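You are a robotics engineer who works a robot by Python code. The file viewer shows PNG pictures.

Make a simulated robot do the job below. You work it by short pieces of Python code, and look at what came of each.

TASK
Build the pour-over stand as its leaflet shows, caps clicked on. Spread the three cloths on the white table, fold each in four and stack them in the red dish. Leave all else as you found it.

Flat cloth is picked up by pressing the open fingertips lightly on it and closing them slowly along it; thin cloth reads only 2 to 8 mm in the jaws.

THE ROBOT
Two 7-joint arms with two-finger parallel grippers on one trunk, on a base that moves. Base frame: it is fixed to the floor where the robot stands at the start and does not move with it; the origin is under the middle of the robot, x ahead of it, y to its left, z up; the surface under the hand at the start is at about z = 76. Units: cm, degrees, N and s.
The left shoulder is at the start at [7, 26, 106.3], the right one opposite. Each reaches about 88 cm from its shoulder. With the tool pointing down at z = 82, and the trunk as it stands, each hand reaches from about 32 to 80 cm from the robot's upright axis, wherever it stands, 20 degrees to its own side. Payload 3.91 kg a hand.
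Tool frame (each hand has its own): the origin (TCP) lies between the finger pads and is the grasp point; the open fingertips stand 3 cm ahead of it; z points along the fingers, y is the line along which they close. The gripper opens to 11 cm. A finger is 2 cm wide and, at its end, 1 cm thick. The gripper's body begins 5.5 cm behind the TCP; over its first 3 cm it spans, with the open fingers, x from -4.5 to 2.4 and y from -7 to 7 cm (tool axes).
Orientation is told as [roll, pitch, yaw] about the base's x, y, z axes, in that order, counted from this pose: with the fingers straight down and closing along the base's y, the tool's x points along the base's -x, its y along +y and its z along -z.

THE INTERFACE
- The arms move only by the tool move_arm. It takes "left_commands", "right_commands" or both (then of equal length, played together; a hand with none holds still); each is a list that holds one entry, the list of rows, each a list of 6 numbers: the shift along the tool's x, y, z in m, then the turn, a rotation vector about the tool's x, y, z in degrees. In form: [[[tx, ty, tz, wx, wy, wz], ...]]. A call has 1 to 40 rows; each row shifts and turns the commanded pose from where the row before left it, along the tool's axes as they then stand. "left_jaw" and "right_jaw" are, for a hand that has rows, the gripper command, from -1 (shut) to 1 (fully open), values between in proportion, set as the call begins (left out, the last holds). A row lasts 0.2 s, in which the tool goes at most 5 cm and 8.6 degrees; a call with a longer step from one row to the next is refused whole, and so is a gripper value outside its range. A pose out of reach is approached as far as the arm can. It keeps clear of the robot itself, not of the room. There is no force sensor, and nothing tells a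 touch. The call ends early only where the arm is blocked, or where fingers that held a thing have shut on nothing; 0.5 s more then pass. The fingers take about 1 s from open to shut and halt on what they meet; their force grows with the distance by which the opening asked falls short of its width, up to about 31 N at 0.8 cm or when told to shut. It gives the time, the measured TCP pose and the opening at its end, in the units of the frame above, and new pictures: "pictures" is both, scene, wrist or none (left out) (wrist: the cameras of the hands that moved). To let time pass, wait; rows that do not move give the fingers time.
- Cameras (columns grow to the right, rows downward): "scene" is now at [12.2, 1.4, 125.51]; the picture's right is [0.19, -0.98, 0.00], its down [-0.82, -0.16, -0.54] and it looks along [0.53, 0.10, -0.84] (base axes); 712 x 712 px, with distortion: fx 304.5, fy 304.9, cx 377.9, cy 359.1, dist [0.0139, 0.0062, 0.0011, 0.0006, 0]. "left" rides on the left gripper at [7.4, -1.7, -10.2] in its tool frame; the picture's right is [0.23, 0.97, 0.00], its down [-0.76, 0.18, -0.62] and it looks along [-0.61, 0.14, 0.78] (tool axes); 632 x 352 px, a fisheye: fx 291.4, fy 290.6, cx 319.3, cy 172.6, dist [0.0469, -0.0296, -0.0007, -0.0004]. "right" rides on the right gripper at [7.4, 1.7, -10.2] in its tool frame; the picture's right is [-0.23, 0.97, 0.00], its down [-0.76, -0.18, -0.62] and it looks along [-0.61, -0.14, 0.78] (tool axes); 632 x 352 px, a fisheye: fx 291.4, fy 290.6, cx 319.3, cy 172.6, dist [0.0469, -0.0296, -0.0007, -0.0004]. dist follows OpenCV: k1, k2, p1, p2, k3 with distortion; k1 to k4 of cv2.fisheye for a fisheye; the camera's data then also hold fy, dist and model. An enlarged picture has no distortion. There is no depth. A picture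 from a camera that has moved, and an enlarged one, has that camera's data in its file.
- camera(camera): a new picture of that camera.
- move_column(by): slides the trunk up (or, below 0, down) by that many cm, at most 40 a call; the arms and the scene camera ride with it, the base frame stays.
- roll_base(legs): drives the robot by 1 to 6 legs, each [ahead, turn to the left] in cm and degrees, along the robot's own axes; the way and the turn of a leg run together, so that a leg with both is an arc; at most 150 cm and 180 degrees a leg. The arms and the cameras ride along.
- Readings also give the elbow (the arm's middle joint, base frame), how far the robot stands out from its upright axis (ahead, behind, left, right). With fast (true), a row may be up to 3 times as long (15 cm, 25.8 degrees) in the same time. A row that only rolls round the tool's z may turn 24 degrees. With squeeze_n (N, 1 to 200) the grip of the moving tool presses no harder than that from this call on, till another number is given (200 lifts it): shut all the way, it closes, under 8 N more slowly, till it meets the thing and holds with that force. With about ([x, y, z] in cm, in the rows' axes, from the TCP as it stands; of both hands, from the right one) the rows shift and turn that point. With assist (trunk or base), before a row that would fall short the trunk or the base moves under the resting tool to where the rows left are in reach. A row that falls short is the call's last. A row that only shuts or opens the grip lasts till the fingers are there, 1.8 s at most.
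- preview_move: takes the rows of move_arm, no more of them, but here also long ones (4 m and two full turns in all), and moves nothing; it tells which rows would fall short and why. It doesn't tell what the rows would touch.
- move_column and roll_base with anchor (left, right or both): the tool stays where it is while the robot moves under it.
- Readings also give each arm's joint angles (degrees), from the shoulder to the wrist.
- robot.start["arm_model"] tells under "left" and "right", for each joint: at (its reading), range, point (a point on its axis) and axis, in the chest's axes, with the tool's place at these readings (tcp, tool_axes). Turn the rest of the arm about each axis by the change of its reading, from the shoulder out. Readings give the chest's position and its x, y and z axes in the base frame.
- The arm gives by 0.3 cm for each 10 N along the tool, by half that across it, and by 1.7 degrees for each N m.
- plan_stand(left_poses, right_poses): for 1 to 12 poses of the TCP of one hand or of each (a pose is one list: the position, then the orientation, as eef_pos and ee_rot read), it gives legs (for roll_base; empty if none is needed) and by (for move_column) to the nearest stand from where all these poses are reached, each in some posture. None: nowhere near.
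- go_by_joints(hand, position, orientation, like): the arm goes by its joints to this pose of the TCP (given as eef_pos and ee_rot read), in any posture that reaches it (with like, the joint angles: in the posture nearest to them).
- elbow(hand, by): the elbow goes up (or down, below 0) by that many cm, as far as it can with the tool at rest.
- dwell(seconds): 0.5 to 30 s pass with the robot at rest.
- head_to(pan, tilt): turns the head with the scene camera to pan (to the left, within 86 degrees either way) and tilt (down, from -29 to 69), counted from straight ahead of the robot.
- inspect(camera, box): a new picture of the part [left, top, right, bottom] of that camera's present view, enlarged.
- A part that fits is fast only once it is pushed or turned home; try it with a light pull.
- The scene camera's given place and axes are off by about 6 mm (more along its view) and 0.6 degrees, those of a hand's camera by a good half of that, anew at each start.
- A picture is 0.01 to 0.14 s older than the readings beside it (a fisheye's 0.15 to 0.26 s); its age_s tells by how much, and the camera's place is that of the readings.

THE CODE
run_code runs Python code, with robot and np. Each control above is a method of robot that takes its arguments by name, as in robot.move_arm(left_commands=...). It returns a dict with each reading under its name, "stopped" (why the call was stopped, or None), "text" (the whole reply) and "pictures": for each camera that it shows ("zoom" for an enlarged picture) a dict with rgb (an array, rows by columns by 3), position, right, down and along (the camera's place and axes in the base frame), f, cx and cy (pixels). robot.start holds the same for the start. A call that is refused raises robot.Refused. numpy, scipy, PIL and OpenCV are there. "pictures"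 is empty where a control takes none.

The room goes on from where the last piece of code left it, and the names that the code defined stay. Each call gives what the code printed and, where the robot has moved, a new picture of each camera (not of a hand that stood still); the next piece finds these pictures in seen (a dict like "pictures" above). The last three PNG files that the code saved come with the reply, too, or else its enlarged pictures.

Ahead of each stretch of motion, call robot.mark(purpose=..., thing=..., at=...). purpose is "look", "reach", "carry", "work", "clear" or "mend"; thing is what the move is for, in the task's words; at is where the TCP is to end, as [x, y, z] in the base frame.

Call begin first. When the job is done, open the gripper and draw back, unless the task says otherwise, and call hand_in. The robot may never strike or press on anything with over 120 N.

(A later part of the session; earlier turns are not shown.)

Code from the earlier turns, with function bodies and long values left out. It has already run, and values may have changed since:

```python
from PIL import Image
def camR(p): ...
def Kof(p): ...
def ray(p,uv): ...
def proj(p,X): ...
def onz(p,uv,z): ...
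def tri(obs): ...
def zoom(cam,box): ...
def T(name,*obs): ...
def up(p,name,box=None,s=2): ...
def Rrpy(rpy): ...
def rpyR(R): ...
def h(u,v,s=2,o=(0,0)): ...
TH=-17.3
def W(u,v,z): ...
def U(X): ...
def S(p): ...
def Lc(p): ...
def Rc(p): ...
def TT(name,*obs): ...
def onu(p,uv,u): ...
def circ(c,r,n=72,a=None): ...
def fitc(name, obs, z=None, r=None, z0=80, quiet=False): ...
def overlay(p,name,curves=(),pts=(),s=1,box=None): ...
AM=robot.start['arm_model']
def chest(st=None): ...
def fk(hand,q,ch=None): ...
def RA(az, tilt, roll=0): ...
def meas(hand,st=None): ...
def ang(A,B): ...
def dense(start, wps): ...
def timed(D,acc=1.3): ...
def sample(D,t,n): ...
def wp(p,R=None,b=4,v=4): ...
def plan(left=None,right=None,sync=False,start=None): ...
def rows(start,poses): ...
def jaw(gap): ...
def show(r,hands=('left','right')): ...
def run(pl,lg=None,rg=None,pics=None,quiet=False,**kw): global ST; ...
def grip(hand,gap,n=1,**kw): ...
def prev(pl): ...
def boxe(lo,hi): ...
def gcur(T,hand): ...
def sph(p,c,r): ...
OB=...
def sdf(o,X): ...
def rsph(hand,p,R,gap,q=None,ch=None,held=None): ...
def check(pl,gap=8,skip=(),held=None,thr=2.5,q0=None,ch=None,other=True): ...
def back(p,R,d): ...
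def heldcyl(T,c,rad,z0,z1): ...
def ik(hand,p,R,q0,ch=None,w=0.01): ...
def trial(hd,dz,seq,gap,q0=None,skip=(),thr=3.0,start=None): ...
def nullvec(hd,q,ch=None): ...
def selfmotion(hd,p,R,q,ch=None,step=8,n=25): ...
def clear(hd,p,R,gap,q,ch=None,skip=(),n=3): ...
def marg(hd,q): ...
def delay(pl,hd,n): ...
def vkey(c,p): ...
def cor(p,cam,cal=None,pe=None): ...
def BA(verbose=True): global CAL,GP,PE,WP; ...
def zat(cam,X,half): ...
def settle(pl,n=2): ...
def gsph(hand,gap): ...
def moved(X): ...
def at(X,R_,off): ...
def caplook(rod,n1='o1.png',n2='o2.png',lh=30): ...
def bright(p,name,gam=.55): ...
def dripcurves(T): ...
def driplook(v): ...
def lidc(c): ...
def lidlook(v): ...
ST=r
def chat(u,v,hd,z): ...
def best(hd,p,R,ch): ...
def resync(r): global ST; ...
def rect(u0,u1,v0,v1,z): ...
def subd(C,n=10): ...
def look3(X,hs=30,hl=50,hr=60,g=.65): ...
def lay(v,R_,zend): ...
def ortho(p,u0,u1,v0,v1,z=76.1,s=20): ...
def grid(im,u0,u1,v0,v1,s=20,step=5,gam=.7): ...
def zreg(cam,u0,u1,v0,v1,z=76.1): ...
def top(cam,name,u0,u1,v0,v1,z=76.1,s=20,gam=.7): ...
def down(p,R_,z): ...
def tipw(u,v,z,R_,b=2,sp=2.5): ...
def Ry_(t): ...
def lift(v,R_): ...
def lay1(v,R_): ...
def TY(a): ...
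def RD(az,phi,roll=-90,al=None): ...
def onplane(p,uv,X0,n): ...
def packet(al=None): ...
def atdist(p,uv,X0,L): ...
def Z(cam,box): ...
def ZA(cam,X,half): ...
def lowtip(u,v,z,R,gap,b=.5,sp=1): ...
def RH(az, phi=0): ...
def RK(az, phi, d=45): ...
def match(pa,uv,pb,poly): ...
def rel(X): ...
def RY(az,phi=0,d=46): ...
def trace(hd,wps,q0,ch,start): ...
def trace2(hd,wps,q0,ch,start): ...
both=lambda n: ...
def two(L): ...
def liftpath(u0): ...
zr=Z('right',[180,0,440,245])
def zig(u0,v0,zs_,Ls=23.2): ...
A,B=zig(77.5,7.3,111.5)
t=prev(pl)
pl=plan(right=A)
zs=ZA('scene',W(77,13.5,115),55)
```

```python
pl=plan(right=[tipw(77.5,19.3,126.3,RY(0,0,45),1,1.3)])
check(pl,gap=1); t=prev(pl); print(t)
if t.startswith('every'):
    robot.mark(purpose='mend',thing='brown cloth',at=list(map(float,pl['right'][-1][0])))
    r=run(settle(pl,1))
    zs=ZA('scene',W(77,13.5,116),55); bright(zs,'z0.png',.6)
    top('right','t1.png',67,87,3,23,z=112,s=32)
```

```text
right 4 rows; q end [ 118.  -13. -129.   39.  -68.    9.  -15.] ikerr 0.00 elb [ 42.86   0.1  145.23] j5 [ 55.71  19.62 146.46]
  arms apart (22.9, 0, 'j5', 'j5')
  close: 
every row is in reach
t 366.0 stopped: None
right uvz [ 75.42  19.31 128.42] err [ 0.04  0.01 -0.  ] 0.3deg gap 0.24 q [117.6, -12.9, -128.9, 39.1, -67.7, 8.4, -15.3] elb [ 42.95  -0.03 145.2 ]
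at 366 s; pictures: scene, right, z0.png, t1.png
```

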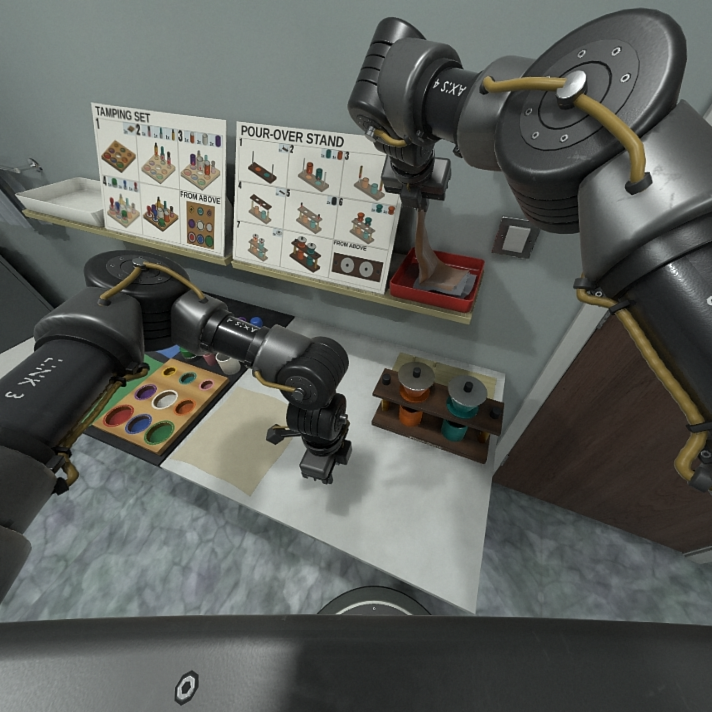

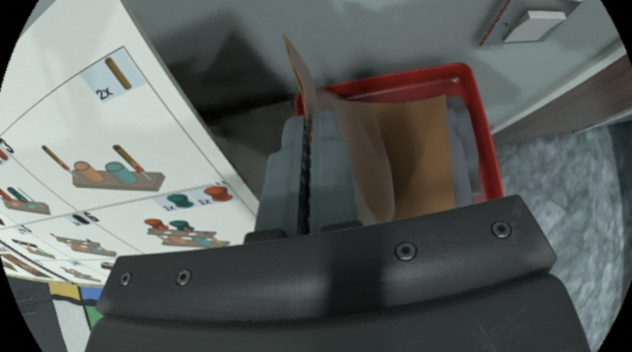

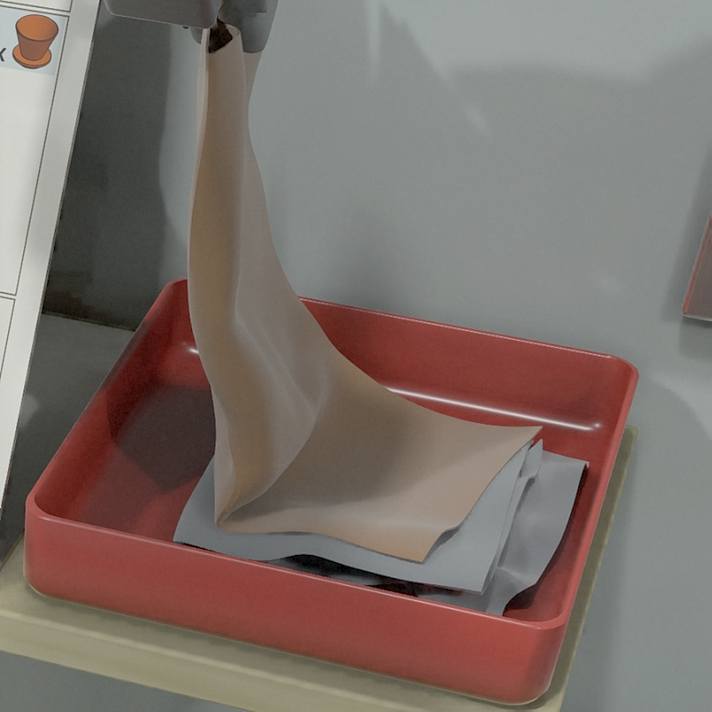

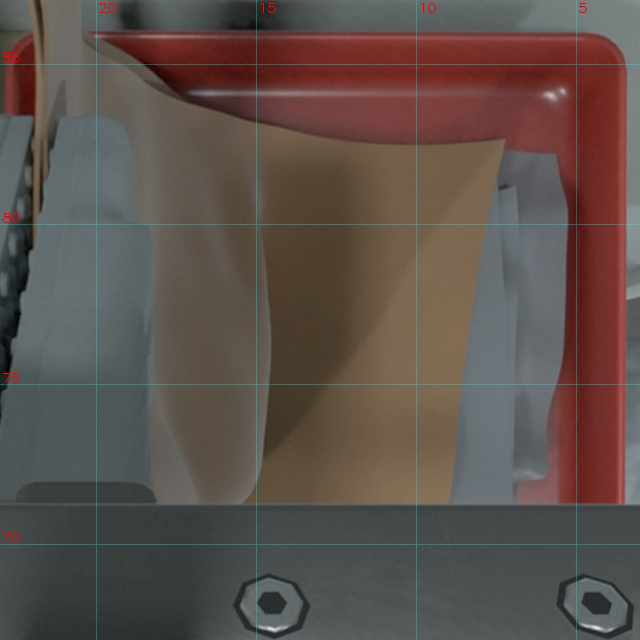

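```python
def zig2(u0,ve,zs_,Ls=23.2,az=0):
    z0=zs_+Ls
    H=[tipw(u0,ve-.3,z0+1.6,RY(az,-14,47),.6,1.8)]
    A=[tipw(u0,ve-.6,z0-.3,RY(az,-14,47),.6,1.2),tipw(u0,ve-5,z0-2.3,RY(az,-18,46),2,2),tipw(u0,ve-13,z0-8,RY(0,-30,45),3,2.2),tipw(u0,ve-18,z0-14.5,RY(0,-40,45),1.2,2)]
    B=[tipw(u0,ve-12.5,zs_+9.6,RY(0,-15,45),2,1.7),tipw(u0,ve-7,zs_+7.6,RY(0,3,45),2,1.7),tipw(u0,ve-2.4,zs_+2.4,RY(0,12,45),1,1.4)]
    return H,A,B
H,A,B=zig2(77.5,19.2,111.6)
pl=plan(right=H); check(pl,gap=1); print(prev(pl))
pl=plan(right=H+A+B); check(pl,gap=1); t=prev(pl); print(t)
```

```text
right 7 rows; q end [ 126.   -5. -121.   44.  -65.    8.  -11.] ikerr 0.01 elb [ 42.77  -5.02 150.84] j5 [ 55.08  14.37 155.37]
  arms apart (24.1, 0, 'j5', 'elbow')
  close: 
every row is in reach
right 38 rows; q end [ 107.  -14. -132.   42.  -70.   -2.  -16.] ikerr 0.01 elb [ 44.61   1.4  138.48] j5 [ 56.61  21.15 134.74]
  arms apart (16.6, 37, 'j5', 'j5')
  close: r body-leaf3 0.2@37, r body-leaf2 0.4@37, r body-leaf4 1.9@37, r body-leaf1 2.2@37
every row is in reach
at 366 s; pictures: scene
```

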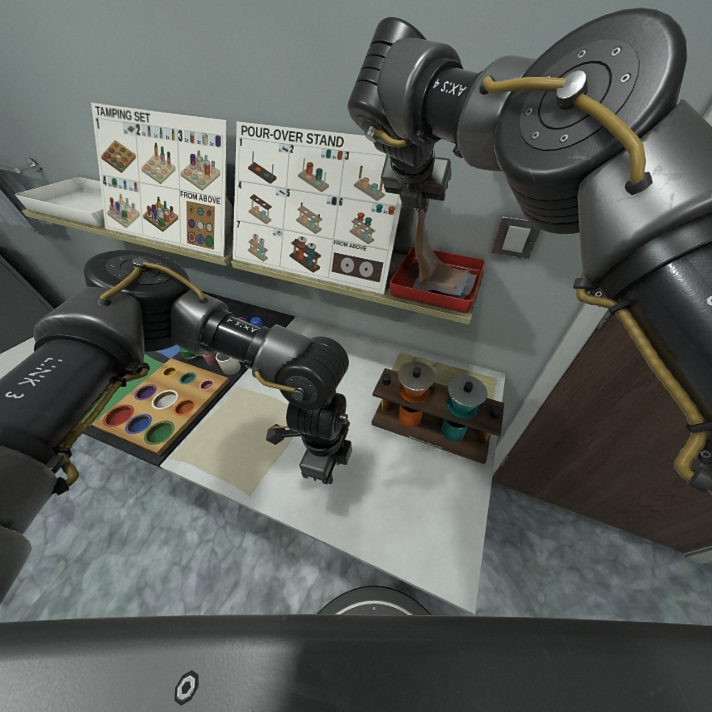

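```python
pl=plan(right=[tipw(77.5,18.9,137,RY(0,-12,47),.6,2.2)]); check(pl,gap=1); t=prev(pl); print(t)
if t.startswith('every'):
    r=run(settle(pl,3))
    zs=ZA('scene',W(77,15,122),70); bright(zs,'z0.png',.6)
    top('right','t1.png',67,87,3,23,z=112,s=32)
```

```text
right 6 rows; q end [ 126.   -8. -123.   40.  -66.   11.  -14.] ikerr 0.01 elb [ 42.05  -3.63 150.6 ] j5 [ 54.87  15.24 155.83]
  arms apart (24.0, 0, 'j5', 'elbow')
  close: 
every row is in reach
t 368.1 stopped: None
right uvz [ 75.35  18.47 138.98] err [ 0.04 -0.   -0.02] 0.3deg gap 0.24 q [125.8, -7.8, -122.0, 39.2, -66.8, 10.6, -14.5] elb [ 42.06  -3.55 150.5 ]
at 369 s; pictures: scene, right, z0.png, t1.png
```

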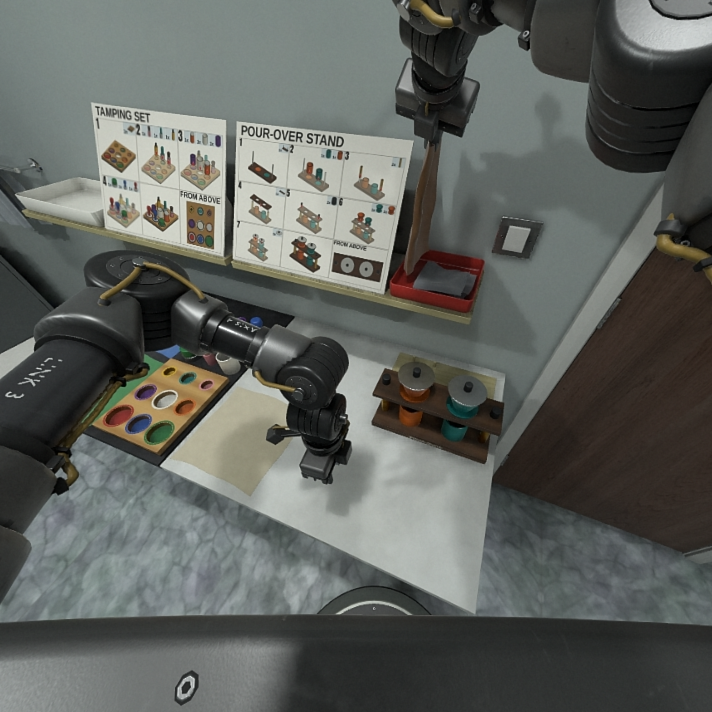

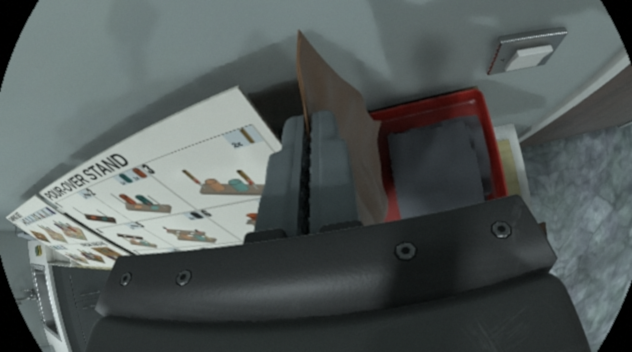

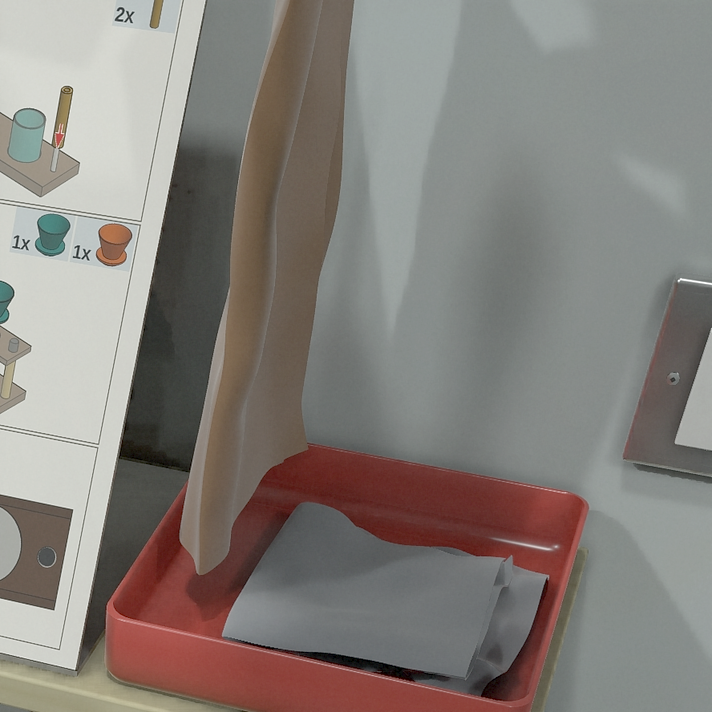

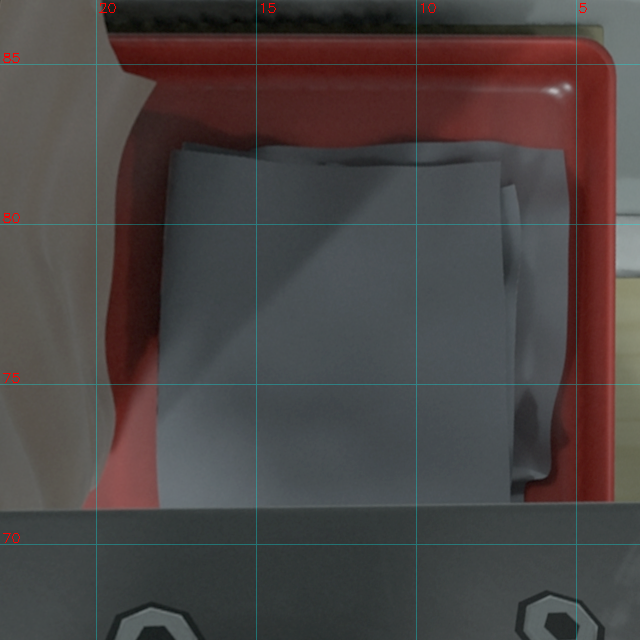

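```python
print(meas.__doc__)
p=Z('scene',[200,60,560,420])
```

```text
None
at 369 s; pictures: 819_zoom.png
```

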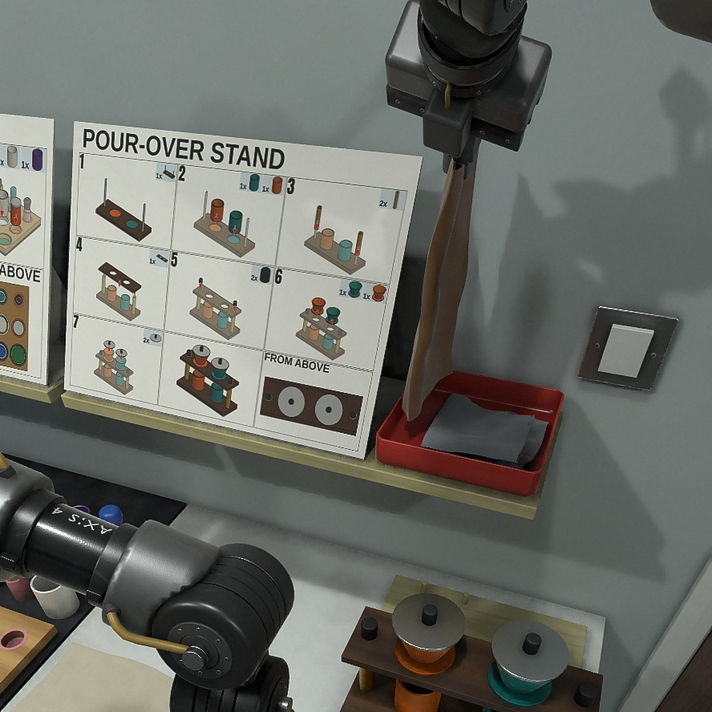

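```python
H,A,B=zig2(76.6,18.6,111.6)
B[-1]=tipw(76.8,16.3,114,RY(0,0,45),1,1.4)
B[-2]=tipw(76.6,11.6,119.2,RY(0,-4,45),2,1.7)
plA=plan(right=A); check(plA,gap={'right':.3}); print(prev(plA))
plAB=plan(right=A+B); check(plAB,gap={'right':.3}); print(prev(plAB))
p=ZA('scene',W(77,14,116),13)
```

```text
right 15 rows; q end [ 114.   45. -113.  104.  -39.  -25.    0.] ikerr 0.00 elb [ 49.55 -35.53 140.81] j5 [ 58.46 -14.08 137.84]
  arms apart (30.3, 3, 'j5', 'wrist')
  close: 
every row is in reach
right 31 rows; q end [ 110.   -3. -123.   61.  -65.  -11.   -4.] ikerr 0.00 elb [ 47.82  -4.74 141.19] j5 [ 56.93  16.19 136.  ]
  arms apart (18.2, 30, 'j5', 'j5')
  close: r body-leaf3 2.2@30
every row is in reach
at 369 s; pictures: scene, 823_zoom.png
```

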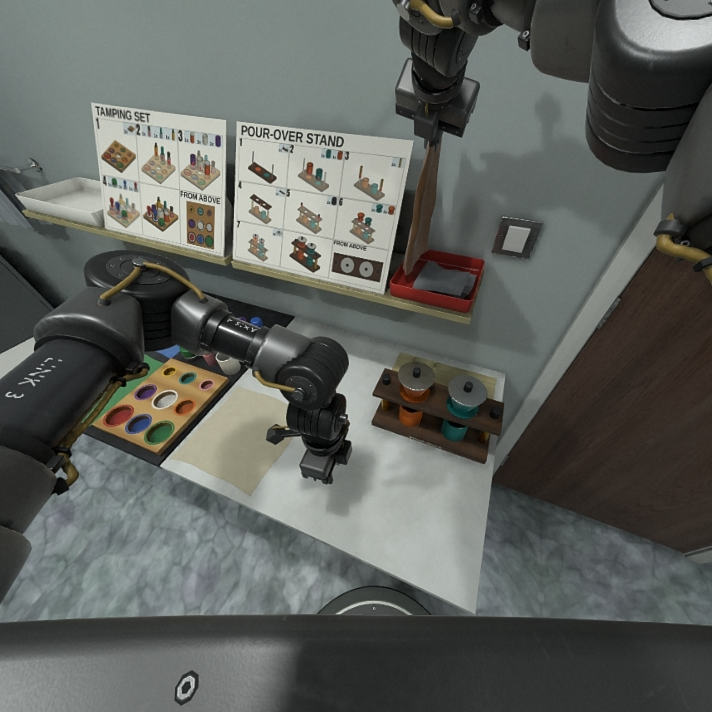

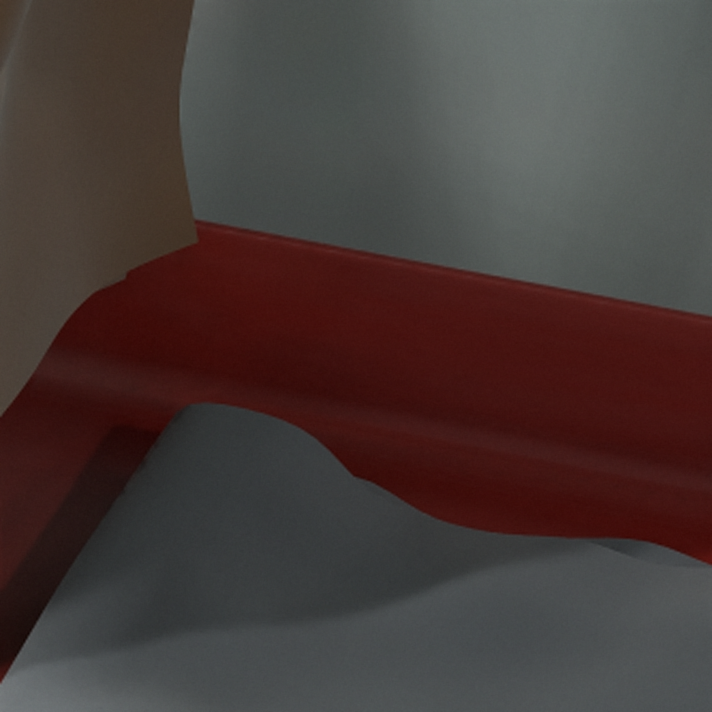

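```python
robot.mark(purpose='work',thing='brown cloth',at=[float(x) for x in plA['right'][-1][0]])
run(plA)
p=Z('scene',[370,190,530,350]); bright(p,'a.png',.6)
p2=Z('right',[140,0,500,352]); bright(p2,'b.png',.6)
```

```text
t 372.8 stopped: None
right uvz [ 74.47  -0.83 121.98] err [-0.01 -0.07  0.05] 0.2deg gap 0.24 q [113.7, 45.3, -112.1, 104.0, -39.7, -25.8, -0.1] elb [ 49.55 -35.68 140.5 ]
at 373 s; pictures: scene, right, a.png, b.png
```

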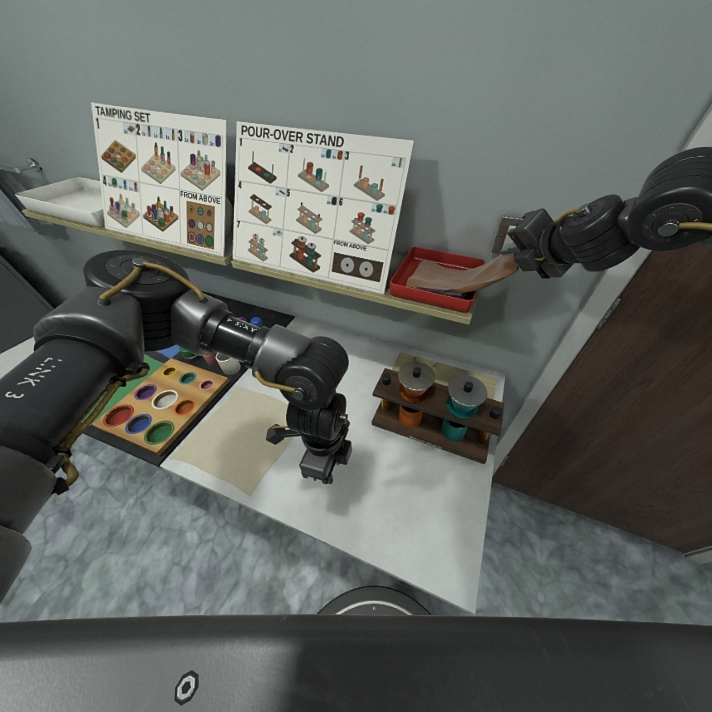

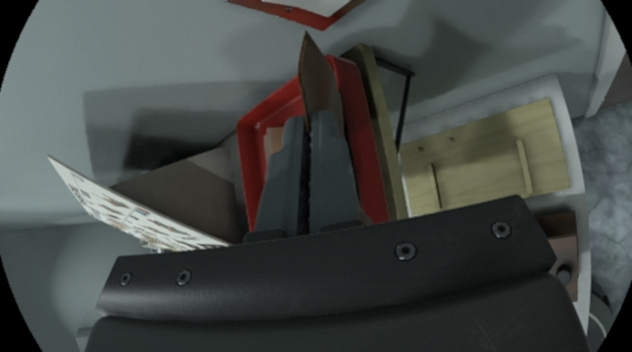

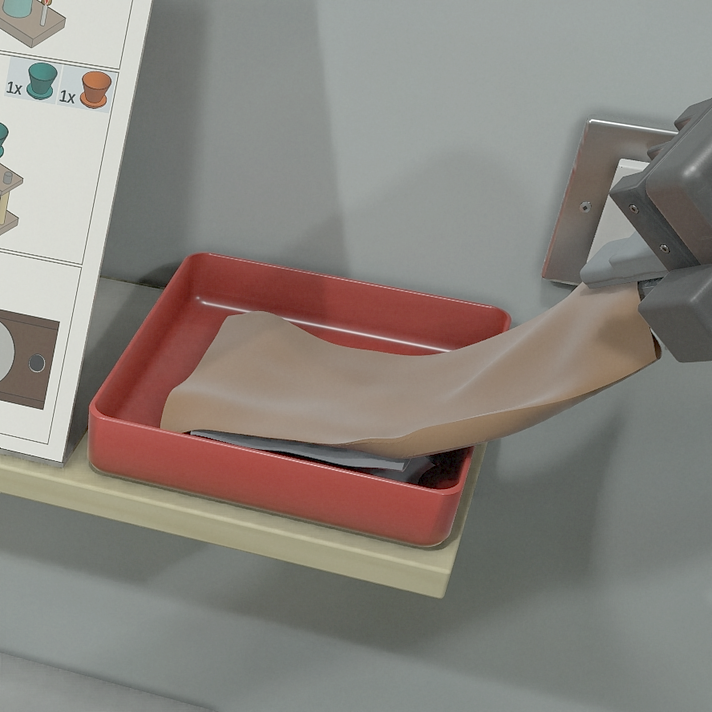

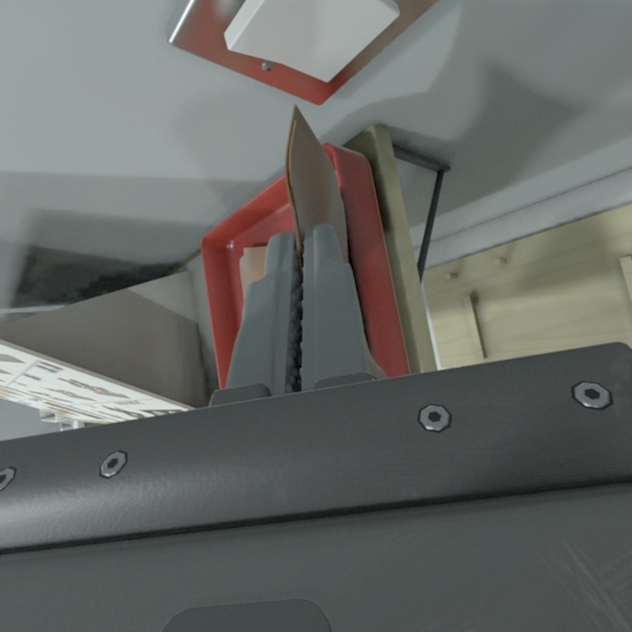

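```python
for uv in [(162,428),(228,316),(178,388),(270,313),(350,350),(345,447),(190,433),(405,463)]:
    print(uv,[U(onz(p,np.array(uv,float),z)) for z in (111,112,113)])
```

```text
(162, 428) [array([ 70.8 ,  19.53, 111.  ]), array([ 69.33,  19.15, 112.  ]), array([ 67.87,  18.77, 113.  ])]
(228, 316) [array([ 83.09,  19.41, 111.  ]), array([ 81.31,  19.03, 112.  ]), array([ 79.53,  18.65, 113.  ])]
(178, 388) [array([ 74.75,  19.87, 111.  ]), array([ 73.18,  19.48, 112.  ]), array([ 71.61,  19.09, 113.  ])]
(270, 313) [array([ 84.32,  17.24, 111.  ]), array([ 82.51,  16.91, 112.  ]), array([ 80.71,  16.59, 113.  ])]
(350, 350) [array([ 82.03,  12.07, 111.  ]), array([ 80.28,  11.87, 112.  ]), array([ 78.53,  11.67, 113.  ])]
(345, 447) [array([ 72.64,  10.31, 111.  ]), array([ 71.12,  10.16, 112.  ]), array([ 69.61,  10.  , 113.  ])]
(190, 433) [array([ 70.91,  18.05, 111.  ]), array([ 69.43,  17.7 , 112.  ]), array([ 67.96,  17.36, 113.  ])]
(405, 463) [array([ 72.38,   7.19, 111.  ]), array([ 70.87,   7.11, 112.  ]), array([ 69.36,   7.04, 113.  ])]
at 373 s; pictures: none, as the robot has not moved
```

```python
B=[tipw(76.6,6.1,121.4,RY(0,-18,45),2,1.7),tipw(76.6,11.8,119.4,RY(0,-4,45),2,1.7),tipw(76.6,16.4,114.2,RY(0,0,46),1,1.4)]
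plB=plan(right=B); check(plB,gap={'right':.3}); t=prev(plB); print(t)
assert t.startswith('every')
robot.mark(purpose='work',thing='brown cloth',at=[float(x) for x in plB['right'][-1][0]])
run(plB)
p=Z('scene',[370,190,530,350]); bright(p,'a.png',.6)
p2=Z('right',[140,0,500,352]); bright(p2,'b.png',.6)
```

```text
right 18 rows; q end [ 110.   -3. -122.   61.  -66.  -13.   -4.] ikerr 0.00 elb [ 47.86  -4.82 141.17] j5 [ 56.56  16.29 136.  ]
  arms apart (17.9, 17, 'j5', 'j5')
  close: r body-leaf3 2.3@17
every row is in reach
t 376.9 stopped: None
right uvz [ 74.49  16.32 116.21] err [ 0.04 -0.08 -0.07] 0.2deg gap 0.24 q [109.2, -2.4, -121.4, 61.8, -66.5, -14.2, -4.1] elb [ 48.07  -5.03 141.1 ]
at 377 s; pictures: scene, right, a.png, b.png
```

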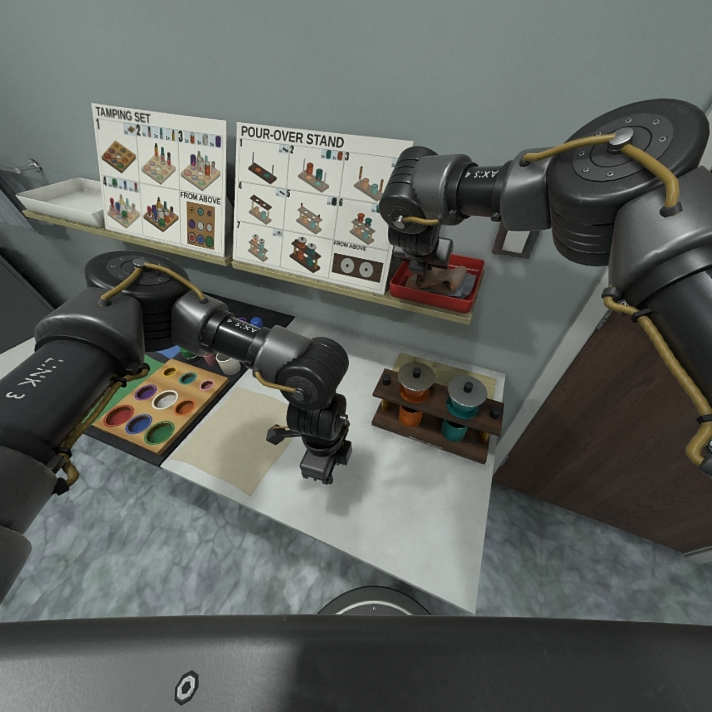

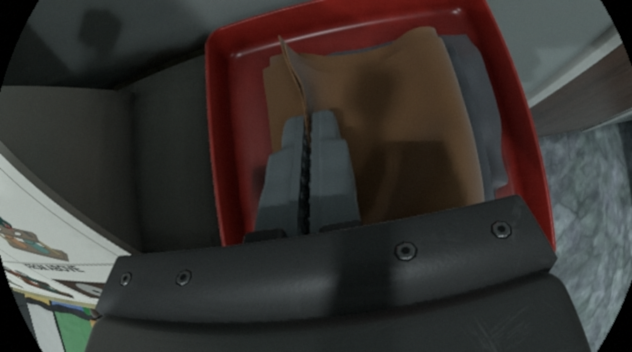

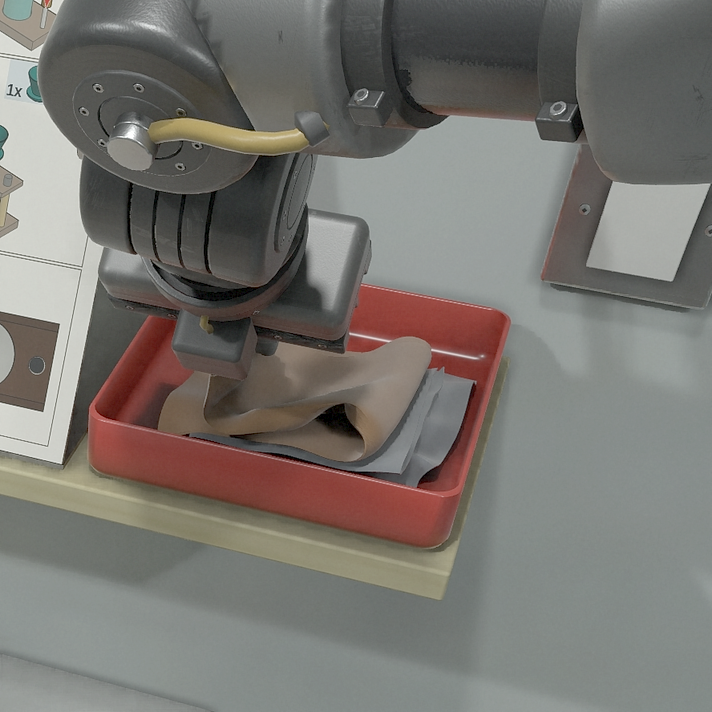

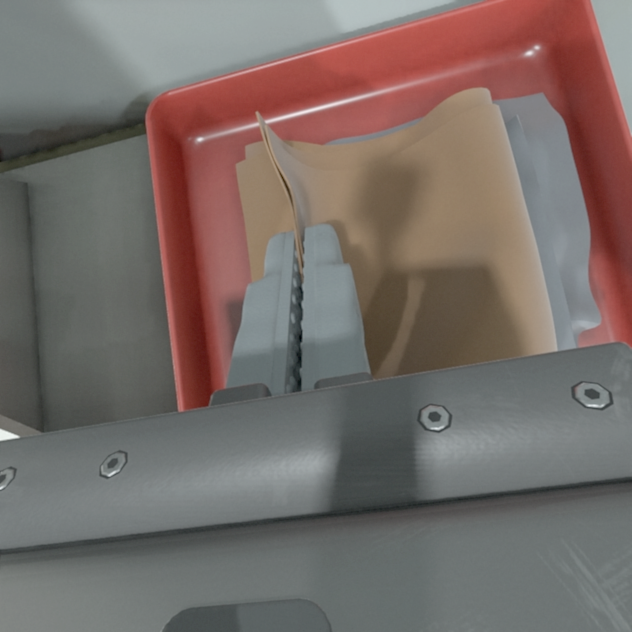

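```python
R_=RY(0,0,46)
L=[tipw(76.6,16.9,114.4,R_,.3,.25),tipw(76.2,17.4,115.6,R_,.6,.7),tipw(74,17.2,119.5,R_,1.5,1.8),tipw(70,13.5,125,RY(0,0,42),1,2.5)]
pl=plan(right=L); check(pl,gap={'right':3.6}); t=prev(pl); print(t)
assert t.startswith('every')
robot.mark(purpose='clear',thing='brown cloth',at=[float(x) for x in pl['right'][-1][0]])
run(pl,rg=3.6)
p=Z('scene',[370,190,530,350]); bright(p,'a.png',.6)
p2=Z('right',[140,0,500,352]); bright(p2,'b.png',.6)
```

```text
right 10 rows; q end [ 122.    3. -113.   76.  -79.   -6.    1.] ikerr 0.01 elb [ 45.95  -9.32 149.57] j5 [ 50.68  13.52 147.6 ]
  arms apart (18.0, 1, 'j5', 'j5')
  close: r body-leaf3 1.9@1, r body-leaf2 2.4@1, r finger-dL 2.4@1
every row is in reach
t 379.5 stopped: None
right uvz [ 68.08  13.46 127.28] err [ 0.08 -0.04  0.05] 0.2deg gap 3.63 q [125.9, 1.2, -119.3, 77.6, -73.9, -1.0, 3.7] elb [ 44.67  -8.92 151.1 ]
at 379 s; pictures: scene, right, a.png, b.png
```

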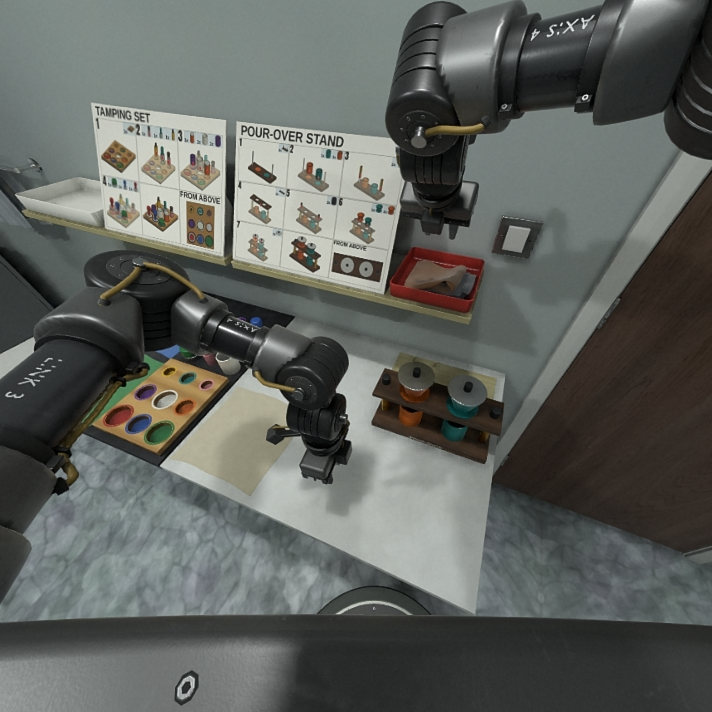

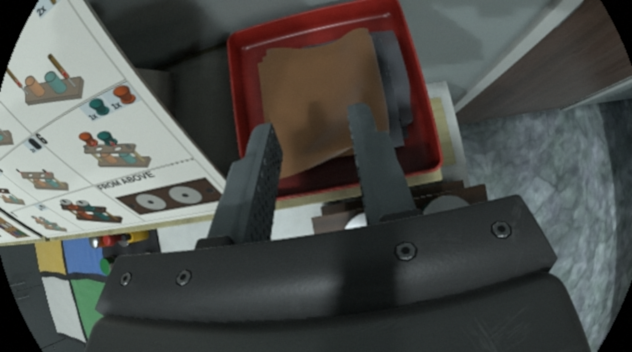

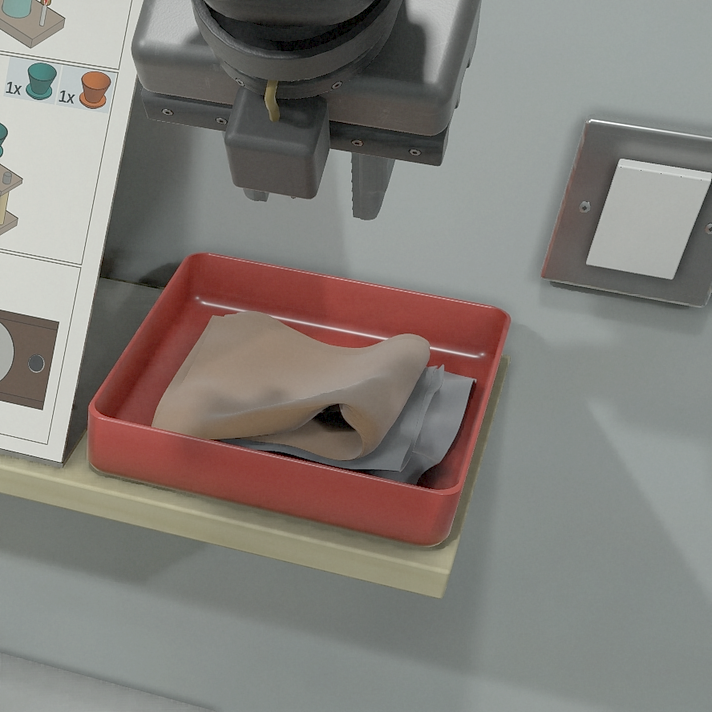

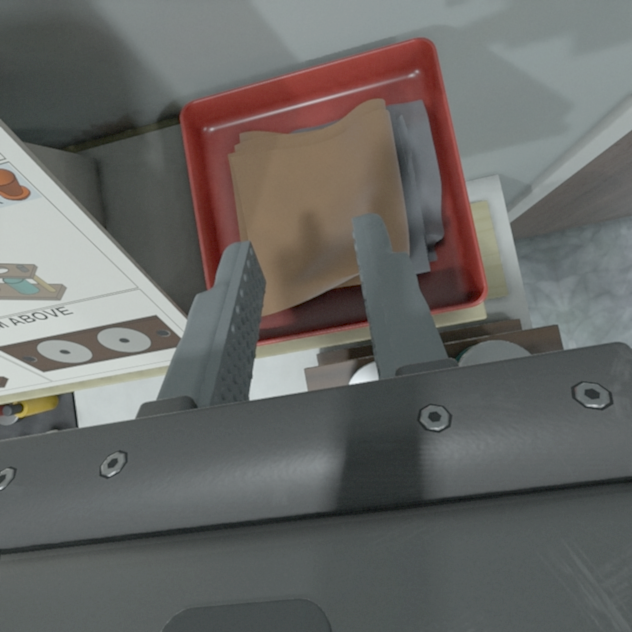

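```python
print([k for k in ST.keys()])
print(ST['text'])
print(robot.start['text'][:1500])
print(list(OB.keys()))
pt=top('scene','a.png',20,58,34,72)
```

```text
['stopped', 'text', 'time', 'left_eef_pos', 'left_ee_rot', 'left_finger_gap', 'left_joint angles', 'left_elbow', 'right_eef_pos', 'right_ee_rot', 'right_finger_gap', 'right_joint angles', 'right_elbow', "right joints allow a turn about the tool's z of", 'trunk travel left (down, up)', 'robot x, y, heading', 'stands out', 'chest position', 'chest axes', 'head pan, tilt', 'pictures']
time: 379.5
left_eef_pos: [38.1, 11.21, 92.08]
left_ee_rot: [0.1, 0.2, -102.3]
left_finger_gap: 3.0
left_joint angles: [87.3, 10.0, -113.0, 116.7, -70.1, -12.8, 89.3]
left_elbow: [42.8, 32.4, 127.1]
right_eef_pos: [69.0, -7.39, 127.28]
right_ee_rot: [0.1, 42.0, 162.6]
right_finger_gap: 3.63
right_joint angles: [125.9, 1.2, -119.3, 77.6, -73.9, -1.0, 3.7]
right_elbow: [40.0, -21.8, 151.1]
right joints allow a turn about the tool's z of: [170.0, -190.0]
trunk travel left (down, up): [-81.1, 12.9]
robot x, y, heading: [-0.03, -0.08, 3.5]
stands out: [72.0, 28.0, 37.0, 33.0]
chest position: [0.06, -0.02, 130.08]
chest axes: [[0.9982, 0.0602, -0.0003], [-0.0602, 0.9982, 0.0002], [0.0004, -0.0002, 1.0]]
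head pan, tilt: [0.1, 47.0]
time: 0.0
left_eef_pos: [56.93, 27.71, 98.81]
left_ee_rot: [0.0, 0.0, 0.1]
left_finger_gap: 11.01
left_joint angles: [129.6, 25.3, -126.8, 87.2, -74.6, 35.9, 145.2]
left_elbow: [35.4, 40.0, 127.3]
right_eef_pos: [58.79, -27.23, 93.02]
right_ee_rot: [0.0, 0.0, 0.0]
right_finger_gap: 11.01
right_joint angles: [121.9, 25.1, -125.4, 85.1, -72.0, 30.2, 145.9]
right_elbow: [38.0, -39.8, 123.4]
trunk travel left (down, up): [-57.3, 36.7]
robot x, y, heading: [-0.1, 0.21, 0.1]
stands out: [64.0, 28.0, 48.0, 48.0]
chest position: [0.02, -0.0, 106.26]
chest axes: [[1.0, 0.0, -0.0002], [0.0, 1.0, 0.0], [0.0002, 0.0, 1.0]]
head pan, tilt: [11.1, 57.1]
['table', 'wall', 'shelf', 'bracket', 'base', 'rodL', 'rodR', 'tray', 'ocup', 'tcup', 'odr', 'other', 'pegR', 'tubeRR', 'pegL', 'tubeLL', 'top', 'capLL', 'capRR', 'tdr', 'knobs', 'switch', 'dN', 'dR', 'dL', 'dF', 'dB', 'leaf0', 'leaf1', 'leaf2', 'leaf3', 'leaf4', 'leaf5', 'leaf6', 'leaf7', 'leaf8', 'leaf9']
at 379 s; pictures: a.png
```

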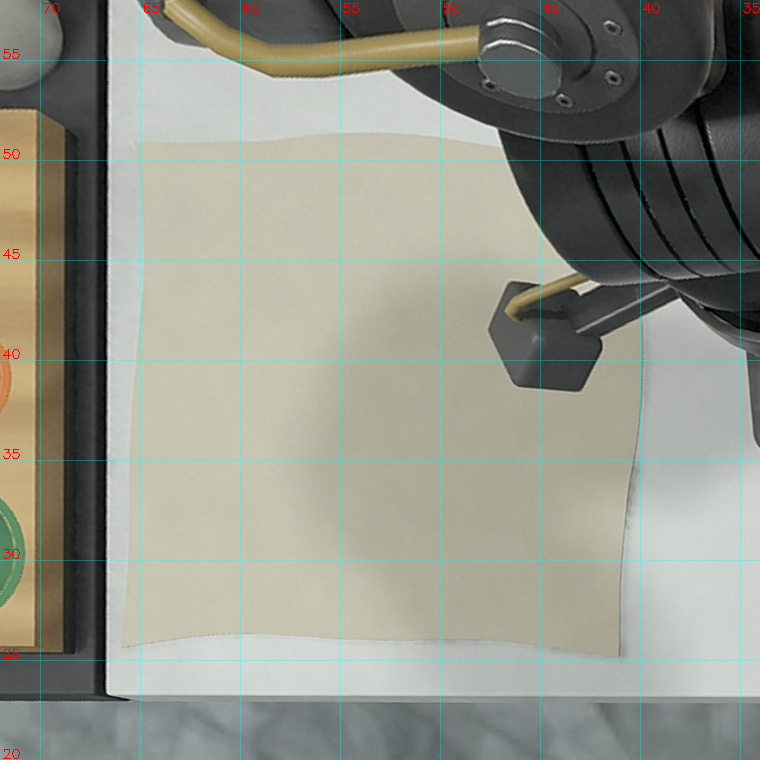

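```python
PL=W(38.3,63.55,78.97); PR=W(37.85,41.45,78.97)
for s in [(0,0,20.8,130),(0,0,20.8,112),(0,0,20.8,104),(0,0,38,130),(0,0,38,120),(0,0,38,112),(3,9,52,130),(4,6,42,130),(6,6,40,130),(6,8,45,130),(8,6,40,130),(2,12,45,130),(0,14,40,130)]:
    ch=chat(*s)
    ql=np.array(ST['left_joint angles'],float); qr=np.array(ST['right_joint angles'],float)
    a,ea=ik('left',PL,RA(-90,0),ql,ch); b,eb=ik('right',PR,RA(90,0),[110,10,-110,60,-60,30,60],ch)
    print(s,'L',best('left',PL,RA(-90,0),ch),np.round(a),'%.1f'%ea,'R',best('right',PR,RA(90,0),ch),np.round(b),'%.1f'%eb)
print(AM['right']['range'],AM['left']['range'])
print({k:OB[k] for k in('other','table','bracket')})
```

```text
(0, 0, 20.8, 130) L 30 [  76.   32. -129.   48.  -45.   19.    7.] 0.0 R X10.3 [ 45. -22. -54.  40. -57. -59.  42.] 10.3
(0, 0, 20.8, 112) L 19 [  98.   43. -124.   71.  -64.   15.    9.] 0.0 R X9.7 [ 82. -22. -90.  56. -79.  -8.  96.] 9.6
(0, 0, 20.8, 104) L 13 [ 107.   44. -123.   74.  -73.   18.    8.] 0.0 R X9.4 [ 95. -22. -95.  62. -76.   7. 105.] 9.2
(0, 0, 38, 130) L X2.6 [  70.   -0. -142.   13.  -45.   39.    3.] 2.8 R X1.0 [ 49. -22. -33.  24. -40. -72.  24.] 1.2
(0, 0, 38, 120) L 2 [  82.    2. -145.   23.  -51.   44.    4.] 0.0 R X1.1 [ 75. -21. -96.  35. -76.  -7.  93.] 1.3
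(0, 0, 38, 112) L 15 [  92.    7. -135.   37.  -61.   36.    0.] 0.0 R X0.1 [  88.  -21. -105.   43.  -78.    9.  103.] 0.3
(3, 9, 52, 130) L X2.1 [  69.  -18. -142.   15.  -51.   34.    4.] 2.4 R 24 [  72.    7. -113.   80.  -62.  -14.  126.] 0.0
(4, 6, 42, 130) L 20 [  74.    0. -136.   32.  -48.   26.    6.] 0.0 R 12 [  71.  -12. -115.   56.  -62.   -5.  114.] 0.0
(6, 6, 40, 130) L 27 [  77.   10. -130.   47.  -49.   16.    8.] 0.0 R 9 [  70.  -16. -116.   54.  -63.   -4.  114.] 0.0
(6, 8, 45, 130) L 24 [  75.    1. -132.   41.  -49.   19.    8.] 0.0 R 17 [  71.   -6. -114.   69.  -63.  -10.  122.] 0.0
(8, 6, 40, 130) L 27 [  77.   14. -129.   54.  -48.   12.    9.] 0.0 R 8 [  69.  -18. -116.   55.  -63.   -5.  116.] 0.0
(2, 12, 45, 130) L 14 [  73.   -8. -136.   31.  -50.   24.   10.] 0.0 R 24 [  72.    2. -114.   78.  -62.  -13.  122.] 0.0
(0, 14, 40, 130) L 21 [  75.   -2. -130.   42.  -51.   17.   15.] 0.0 R 22 [  72.    0. -115.   75.  -61.  -11.  117.] 0.0
[[-66.0, 170.0], [-23.0, 147.0], [-147.0, 147.0], [2.0, 144.0], [-84.0, 84.0], [-115.0, 115.0], [-172.0, 172.0]] [[-66.0, 170.0], [-23.0, 147.0], [-147.0, 147.0], [2.0, 144.0], [-84.0, 84.0], [-115.0, 115.0], [-172.0, 172.0]]
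{'other': ('box', (23, 68, 75.9), (86, 100, 88)), 'table': ('box', (23.2, -11.75, 73.3), (86.6, 140, 75.95)), 'bracket': ('box', (76, 4.2, 100), (88, 5.6, 108))}
at 379 s; pictures: none, as the robot has not moved
```

```python
p=Z('scene',[220,440,520,712]); bright(p,'a.png',.55)
for X in [(26,-9,0),(30,-6,0),(26,-9,40),(26,40,0),(26,62,0)]:
    print(X,np.round(proj(p,W(*X))))
print(U(np.array(p['position'])))
```

```text
(26, -9, 0) [476. 458.]
(30, -6, 0) [465. 420.]
(26, -9, 40) [513. 434.]
(26, 40, 0) [208. 328.]
(26, 62, 0) [103. 277.]
[ 11.92   4.15 151.11]
at 379 s; pictures: a.png
```

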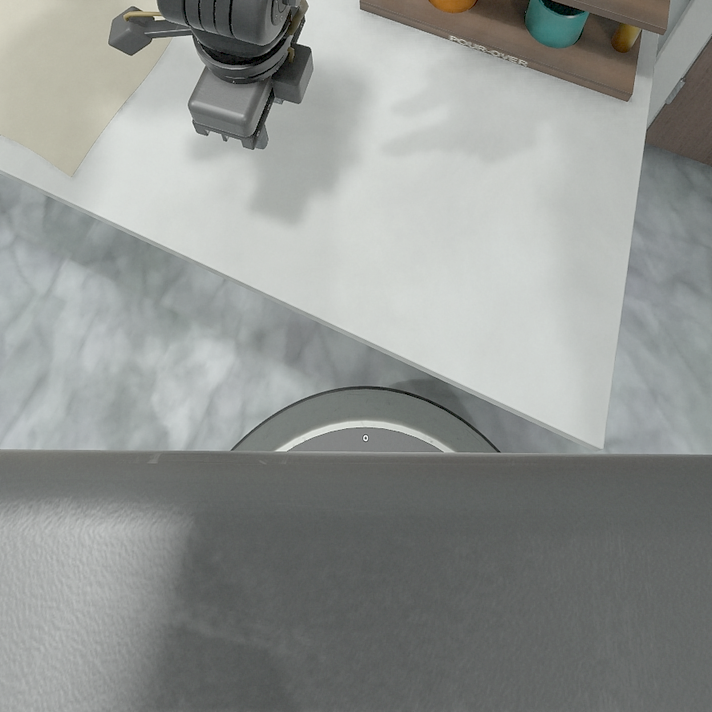

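```python
r_=robot.camera(camera='left'); pc=r_['pictures']['left']
Image.fromarray(pc['rgb']).resize((1264,704)).save('a.png')
for s in [(6,3.7,42,130),(6,4,44,130),(6,4,47,130),(5,3.3,45,130),(7,4.6,46,130),(5,3.3,45,124)]:
    ch=chat(*s)
    ql=np.array(ST['left_joint angles'],float)
    a,ea=ik('left',PL,RA(-90,0),ql,ch); b,eb=ik('right',PR,RA(90,0),[110,10,-110,60,-60,30,60],ch)
    print(s,'L',best('left',PL,RA(-90,0),ch),np.round(a),'%.1f'%ea,'R',best('right',PR,RA(90,0),ch),np.round(b),'%.1f'%eb)
print(robot.plan_stand(left_poses=[list(PL)+list(rpy(RA(-90,0)))] if 'rpy' in globals() else [list(PL)+[0,0,-90+TH]],right_poses=[list(PR)+[0,0,90+TH]])['text'])
```

```text
(6, 3.7, 42, 130) L 22 [  74.    4. -135.   34.  -48.   25.    4.] 0.0 R 7 [  70.  -18. -116.   48.  -63.   -2.  112.] 0.0
(6, 4, 44, 130) L 13 [  73.   -1. -138.   27.  -47.   30.    4.] 0.0 R 11 [  70.  -14. -115.   53.  -63.   -4.  115.] 0.0
(6, 4, 47, 130) L X0.5 [  71.   -6. -144.   21.  -45.   36.    5.] 0.6 R 14 [  71.  -10. -114.   59.  -63.   -6.  118.] 0.0
(5, 3.3, 45, 130) L X0.7 [  71.   -5. -144.   18.  -46.   37.    4.] 0.7 R 11 [  70.  -13. -115.   51.  -62.   -3.  113.] 0.0
(7, 4.6, 46, 130) L 16 [  73.   -2. -138.   29.  -48.   28.    4.] 0.0 R 13 [  70.  -11. -114.   60.  -63.   -7.  119.] 0.0
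(5, 3.3, 45, 124) L 20 [  80.    0. -135.   34.  -53.   29.    3.] 0.0 R 12 [  77.  -10. -112.   63.  -67.   -2.  120.] 0.0
legs: [[0.0, 76.0], [30.92, 0.0], [0.0, -76.0]]
by: 0.0
at 379 s; pictures: scene, a.png
```

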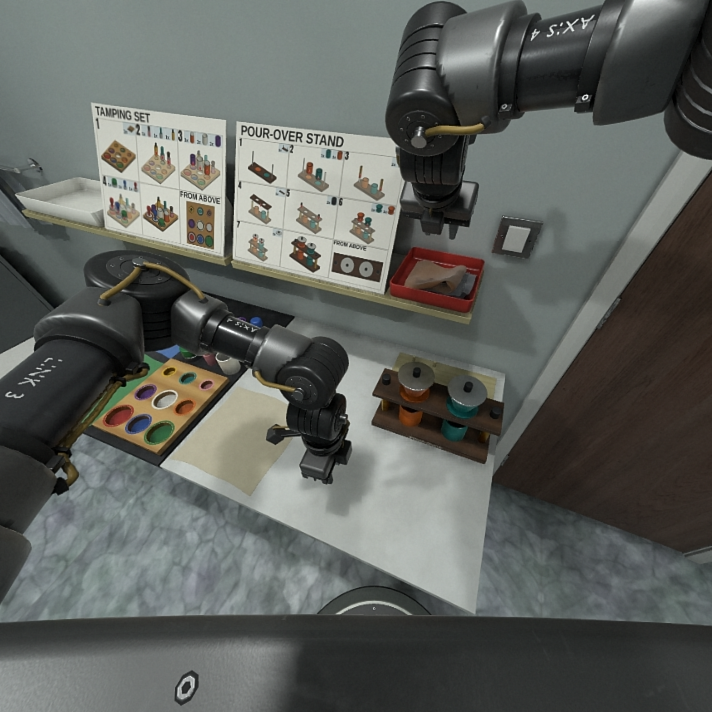

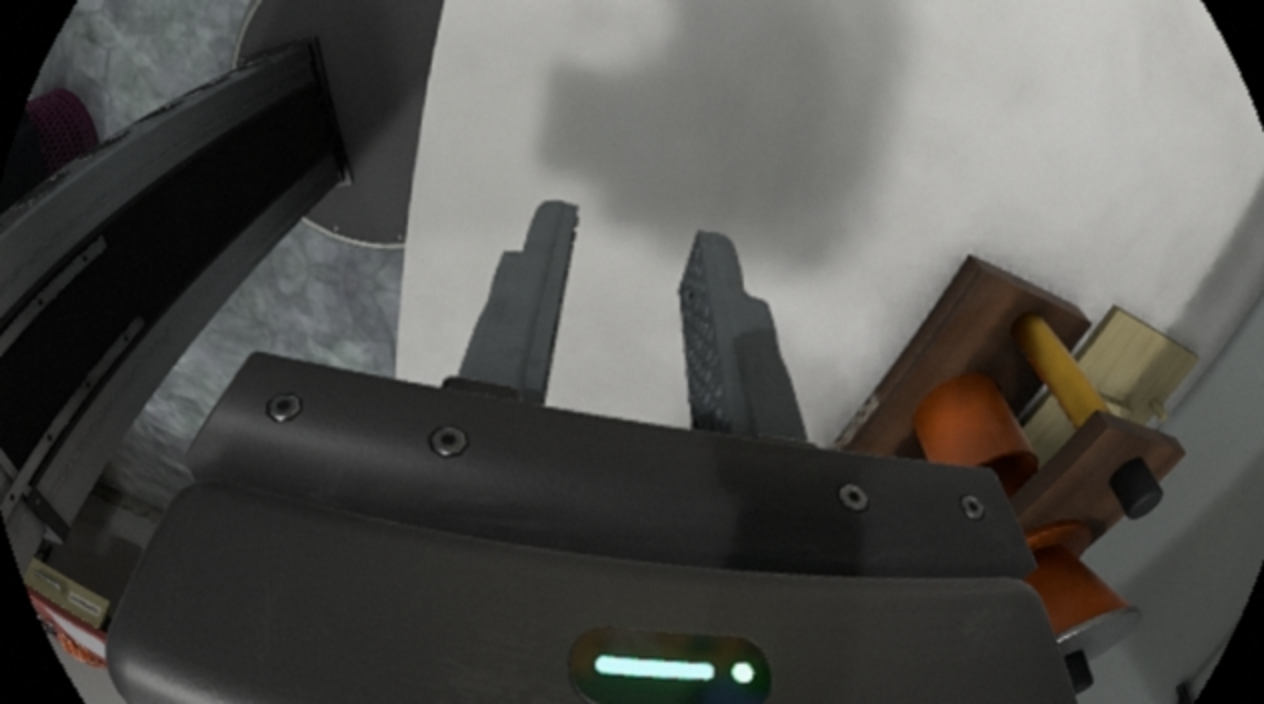

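```python
robot.mark(purpose='reach',thing='beige cloth',at=[float(x) for x in PR])
r=robot.roll_base(legs=[[9.0,24.2]]); resync(r)
print(r['robot x, y, heading'])
pt=top('scene','a.png',20,58,34,72)
```

```text
stopped None chest [  7.58   4.77 130.09] heading 44.9
t 381.8 stopped: None
left uvz [28.68 38.34 92.11] err [0. 0. 0.] 0.0deg gap 3.0 q [87.3, 10.0, -113.0, 116.8, -70.1, -12.8, 89.4] elb [ 18.25  57.42 127.1 ]
right uvz [ 64.17  44.83 127.28] err [0. 0. 0.] 0.0deg gap 3.63 q [125.8, 1.3, -119.3, 77.6, -74.0, -1.1, 3.6] elb [ 52.01  14.94 151.  ]
[8.75, 2.12, 27.1]
at 382 s; pictures: scene, right, left, a.png
```

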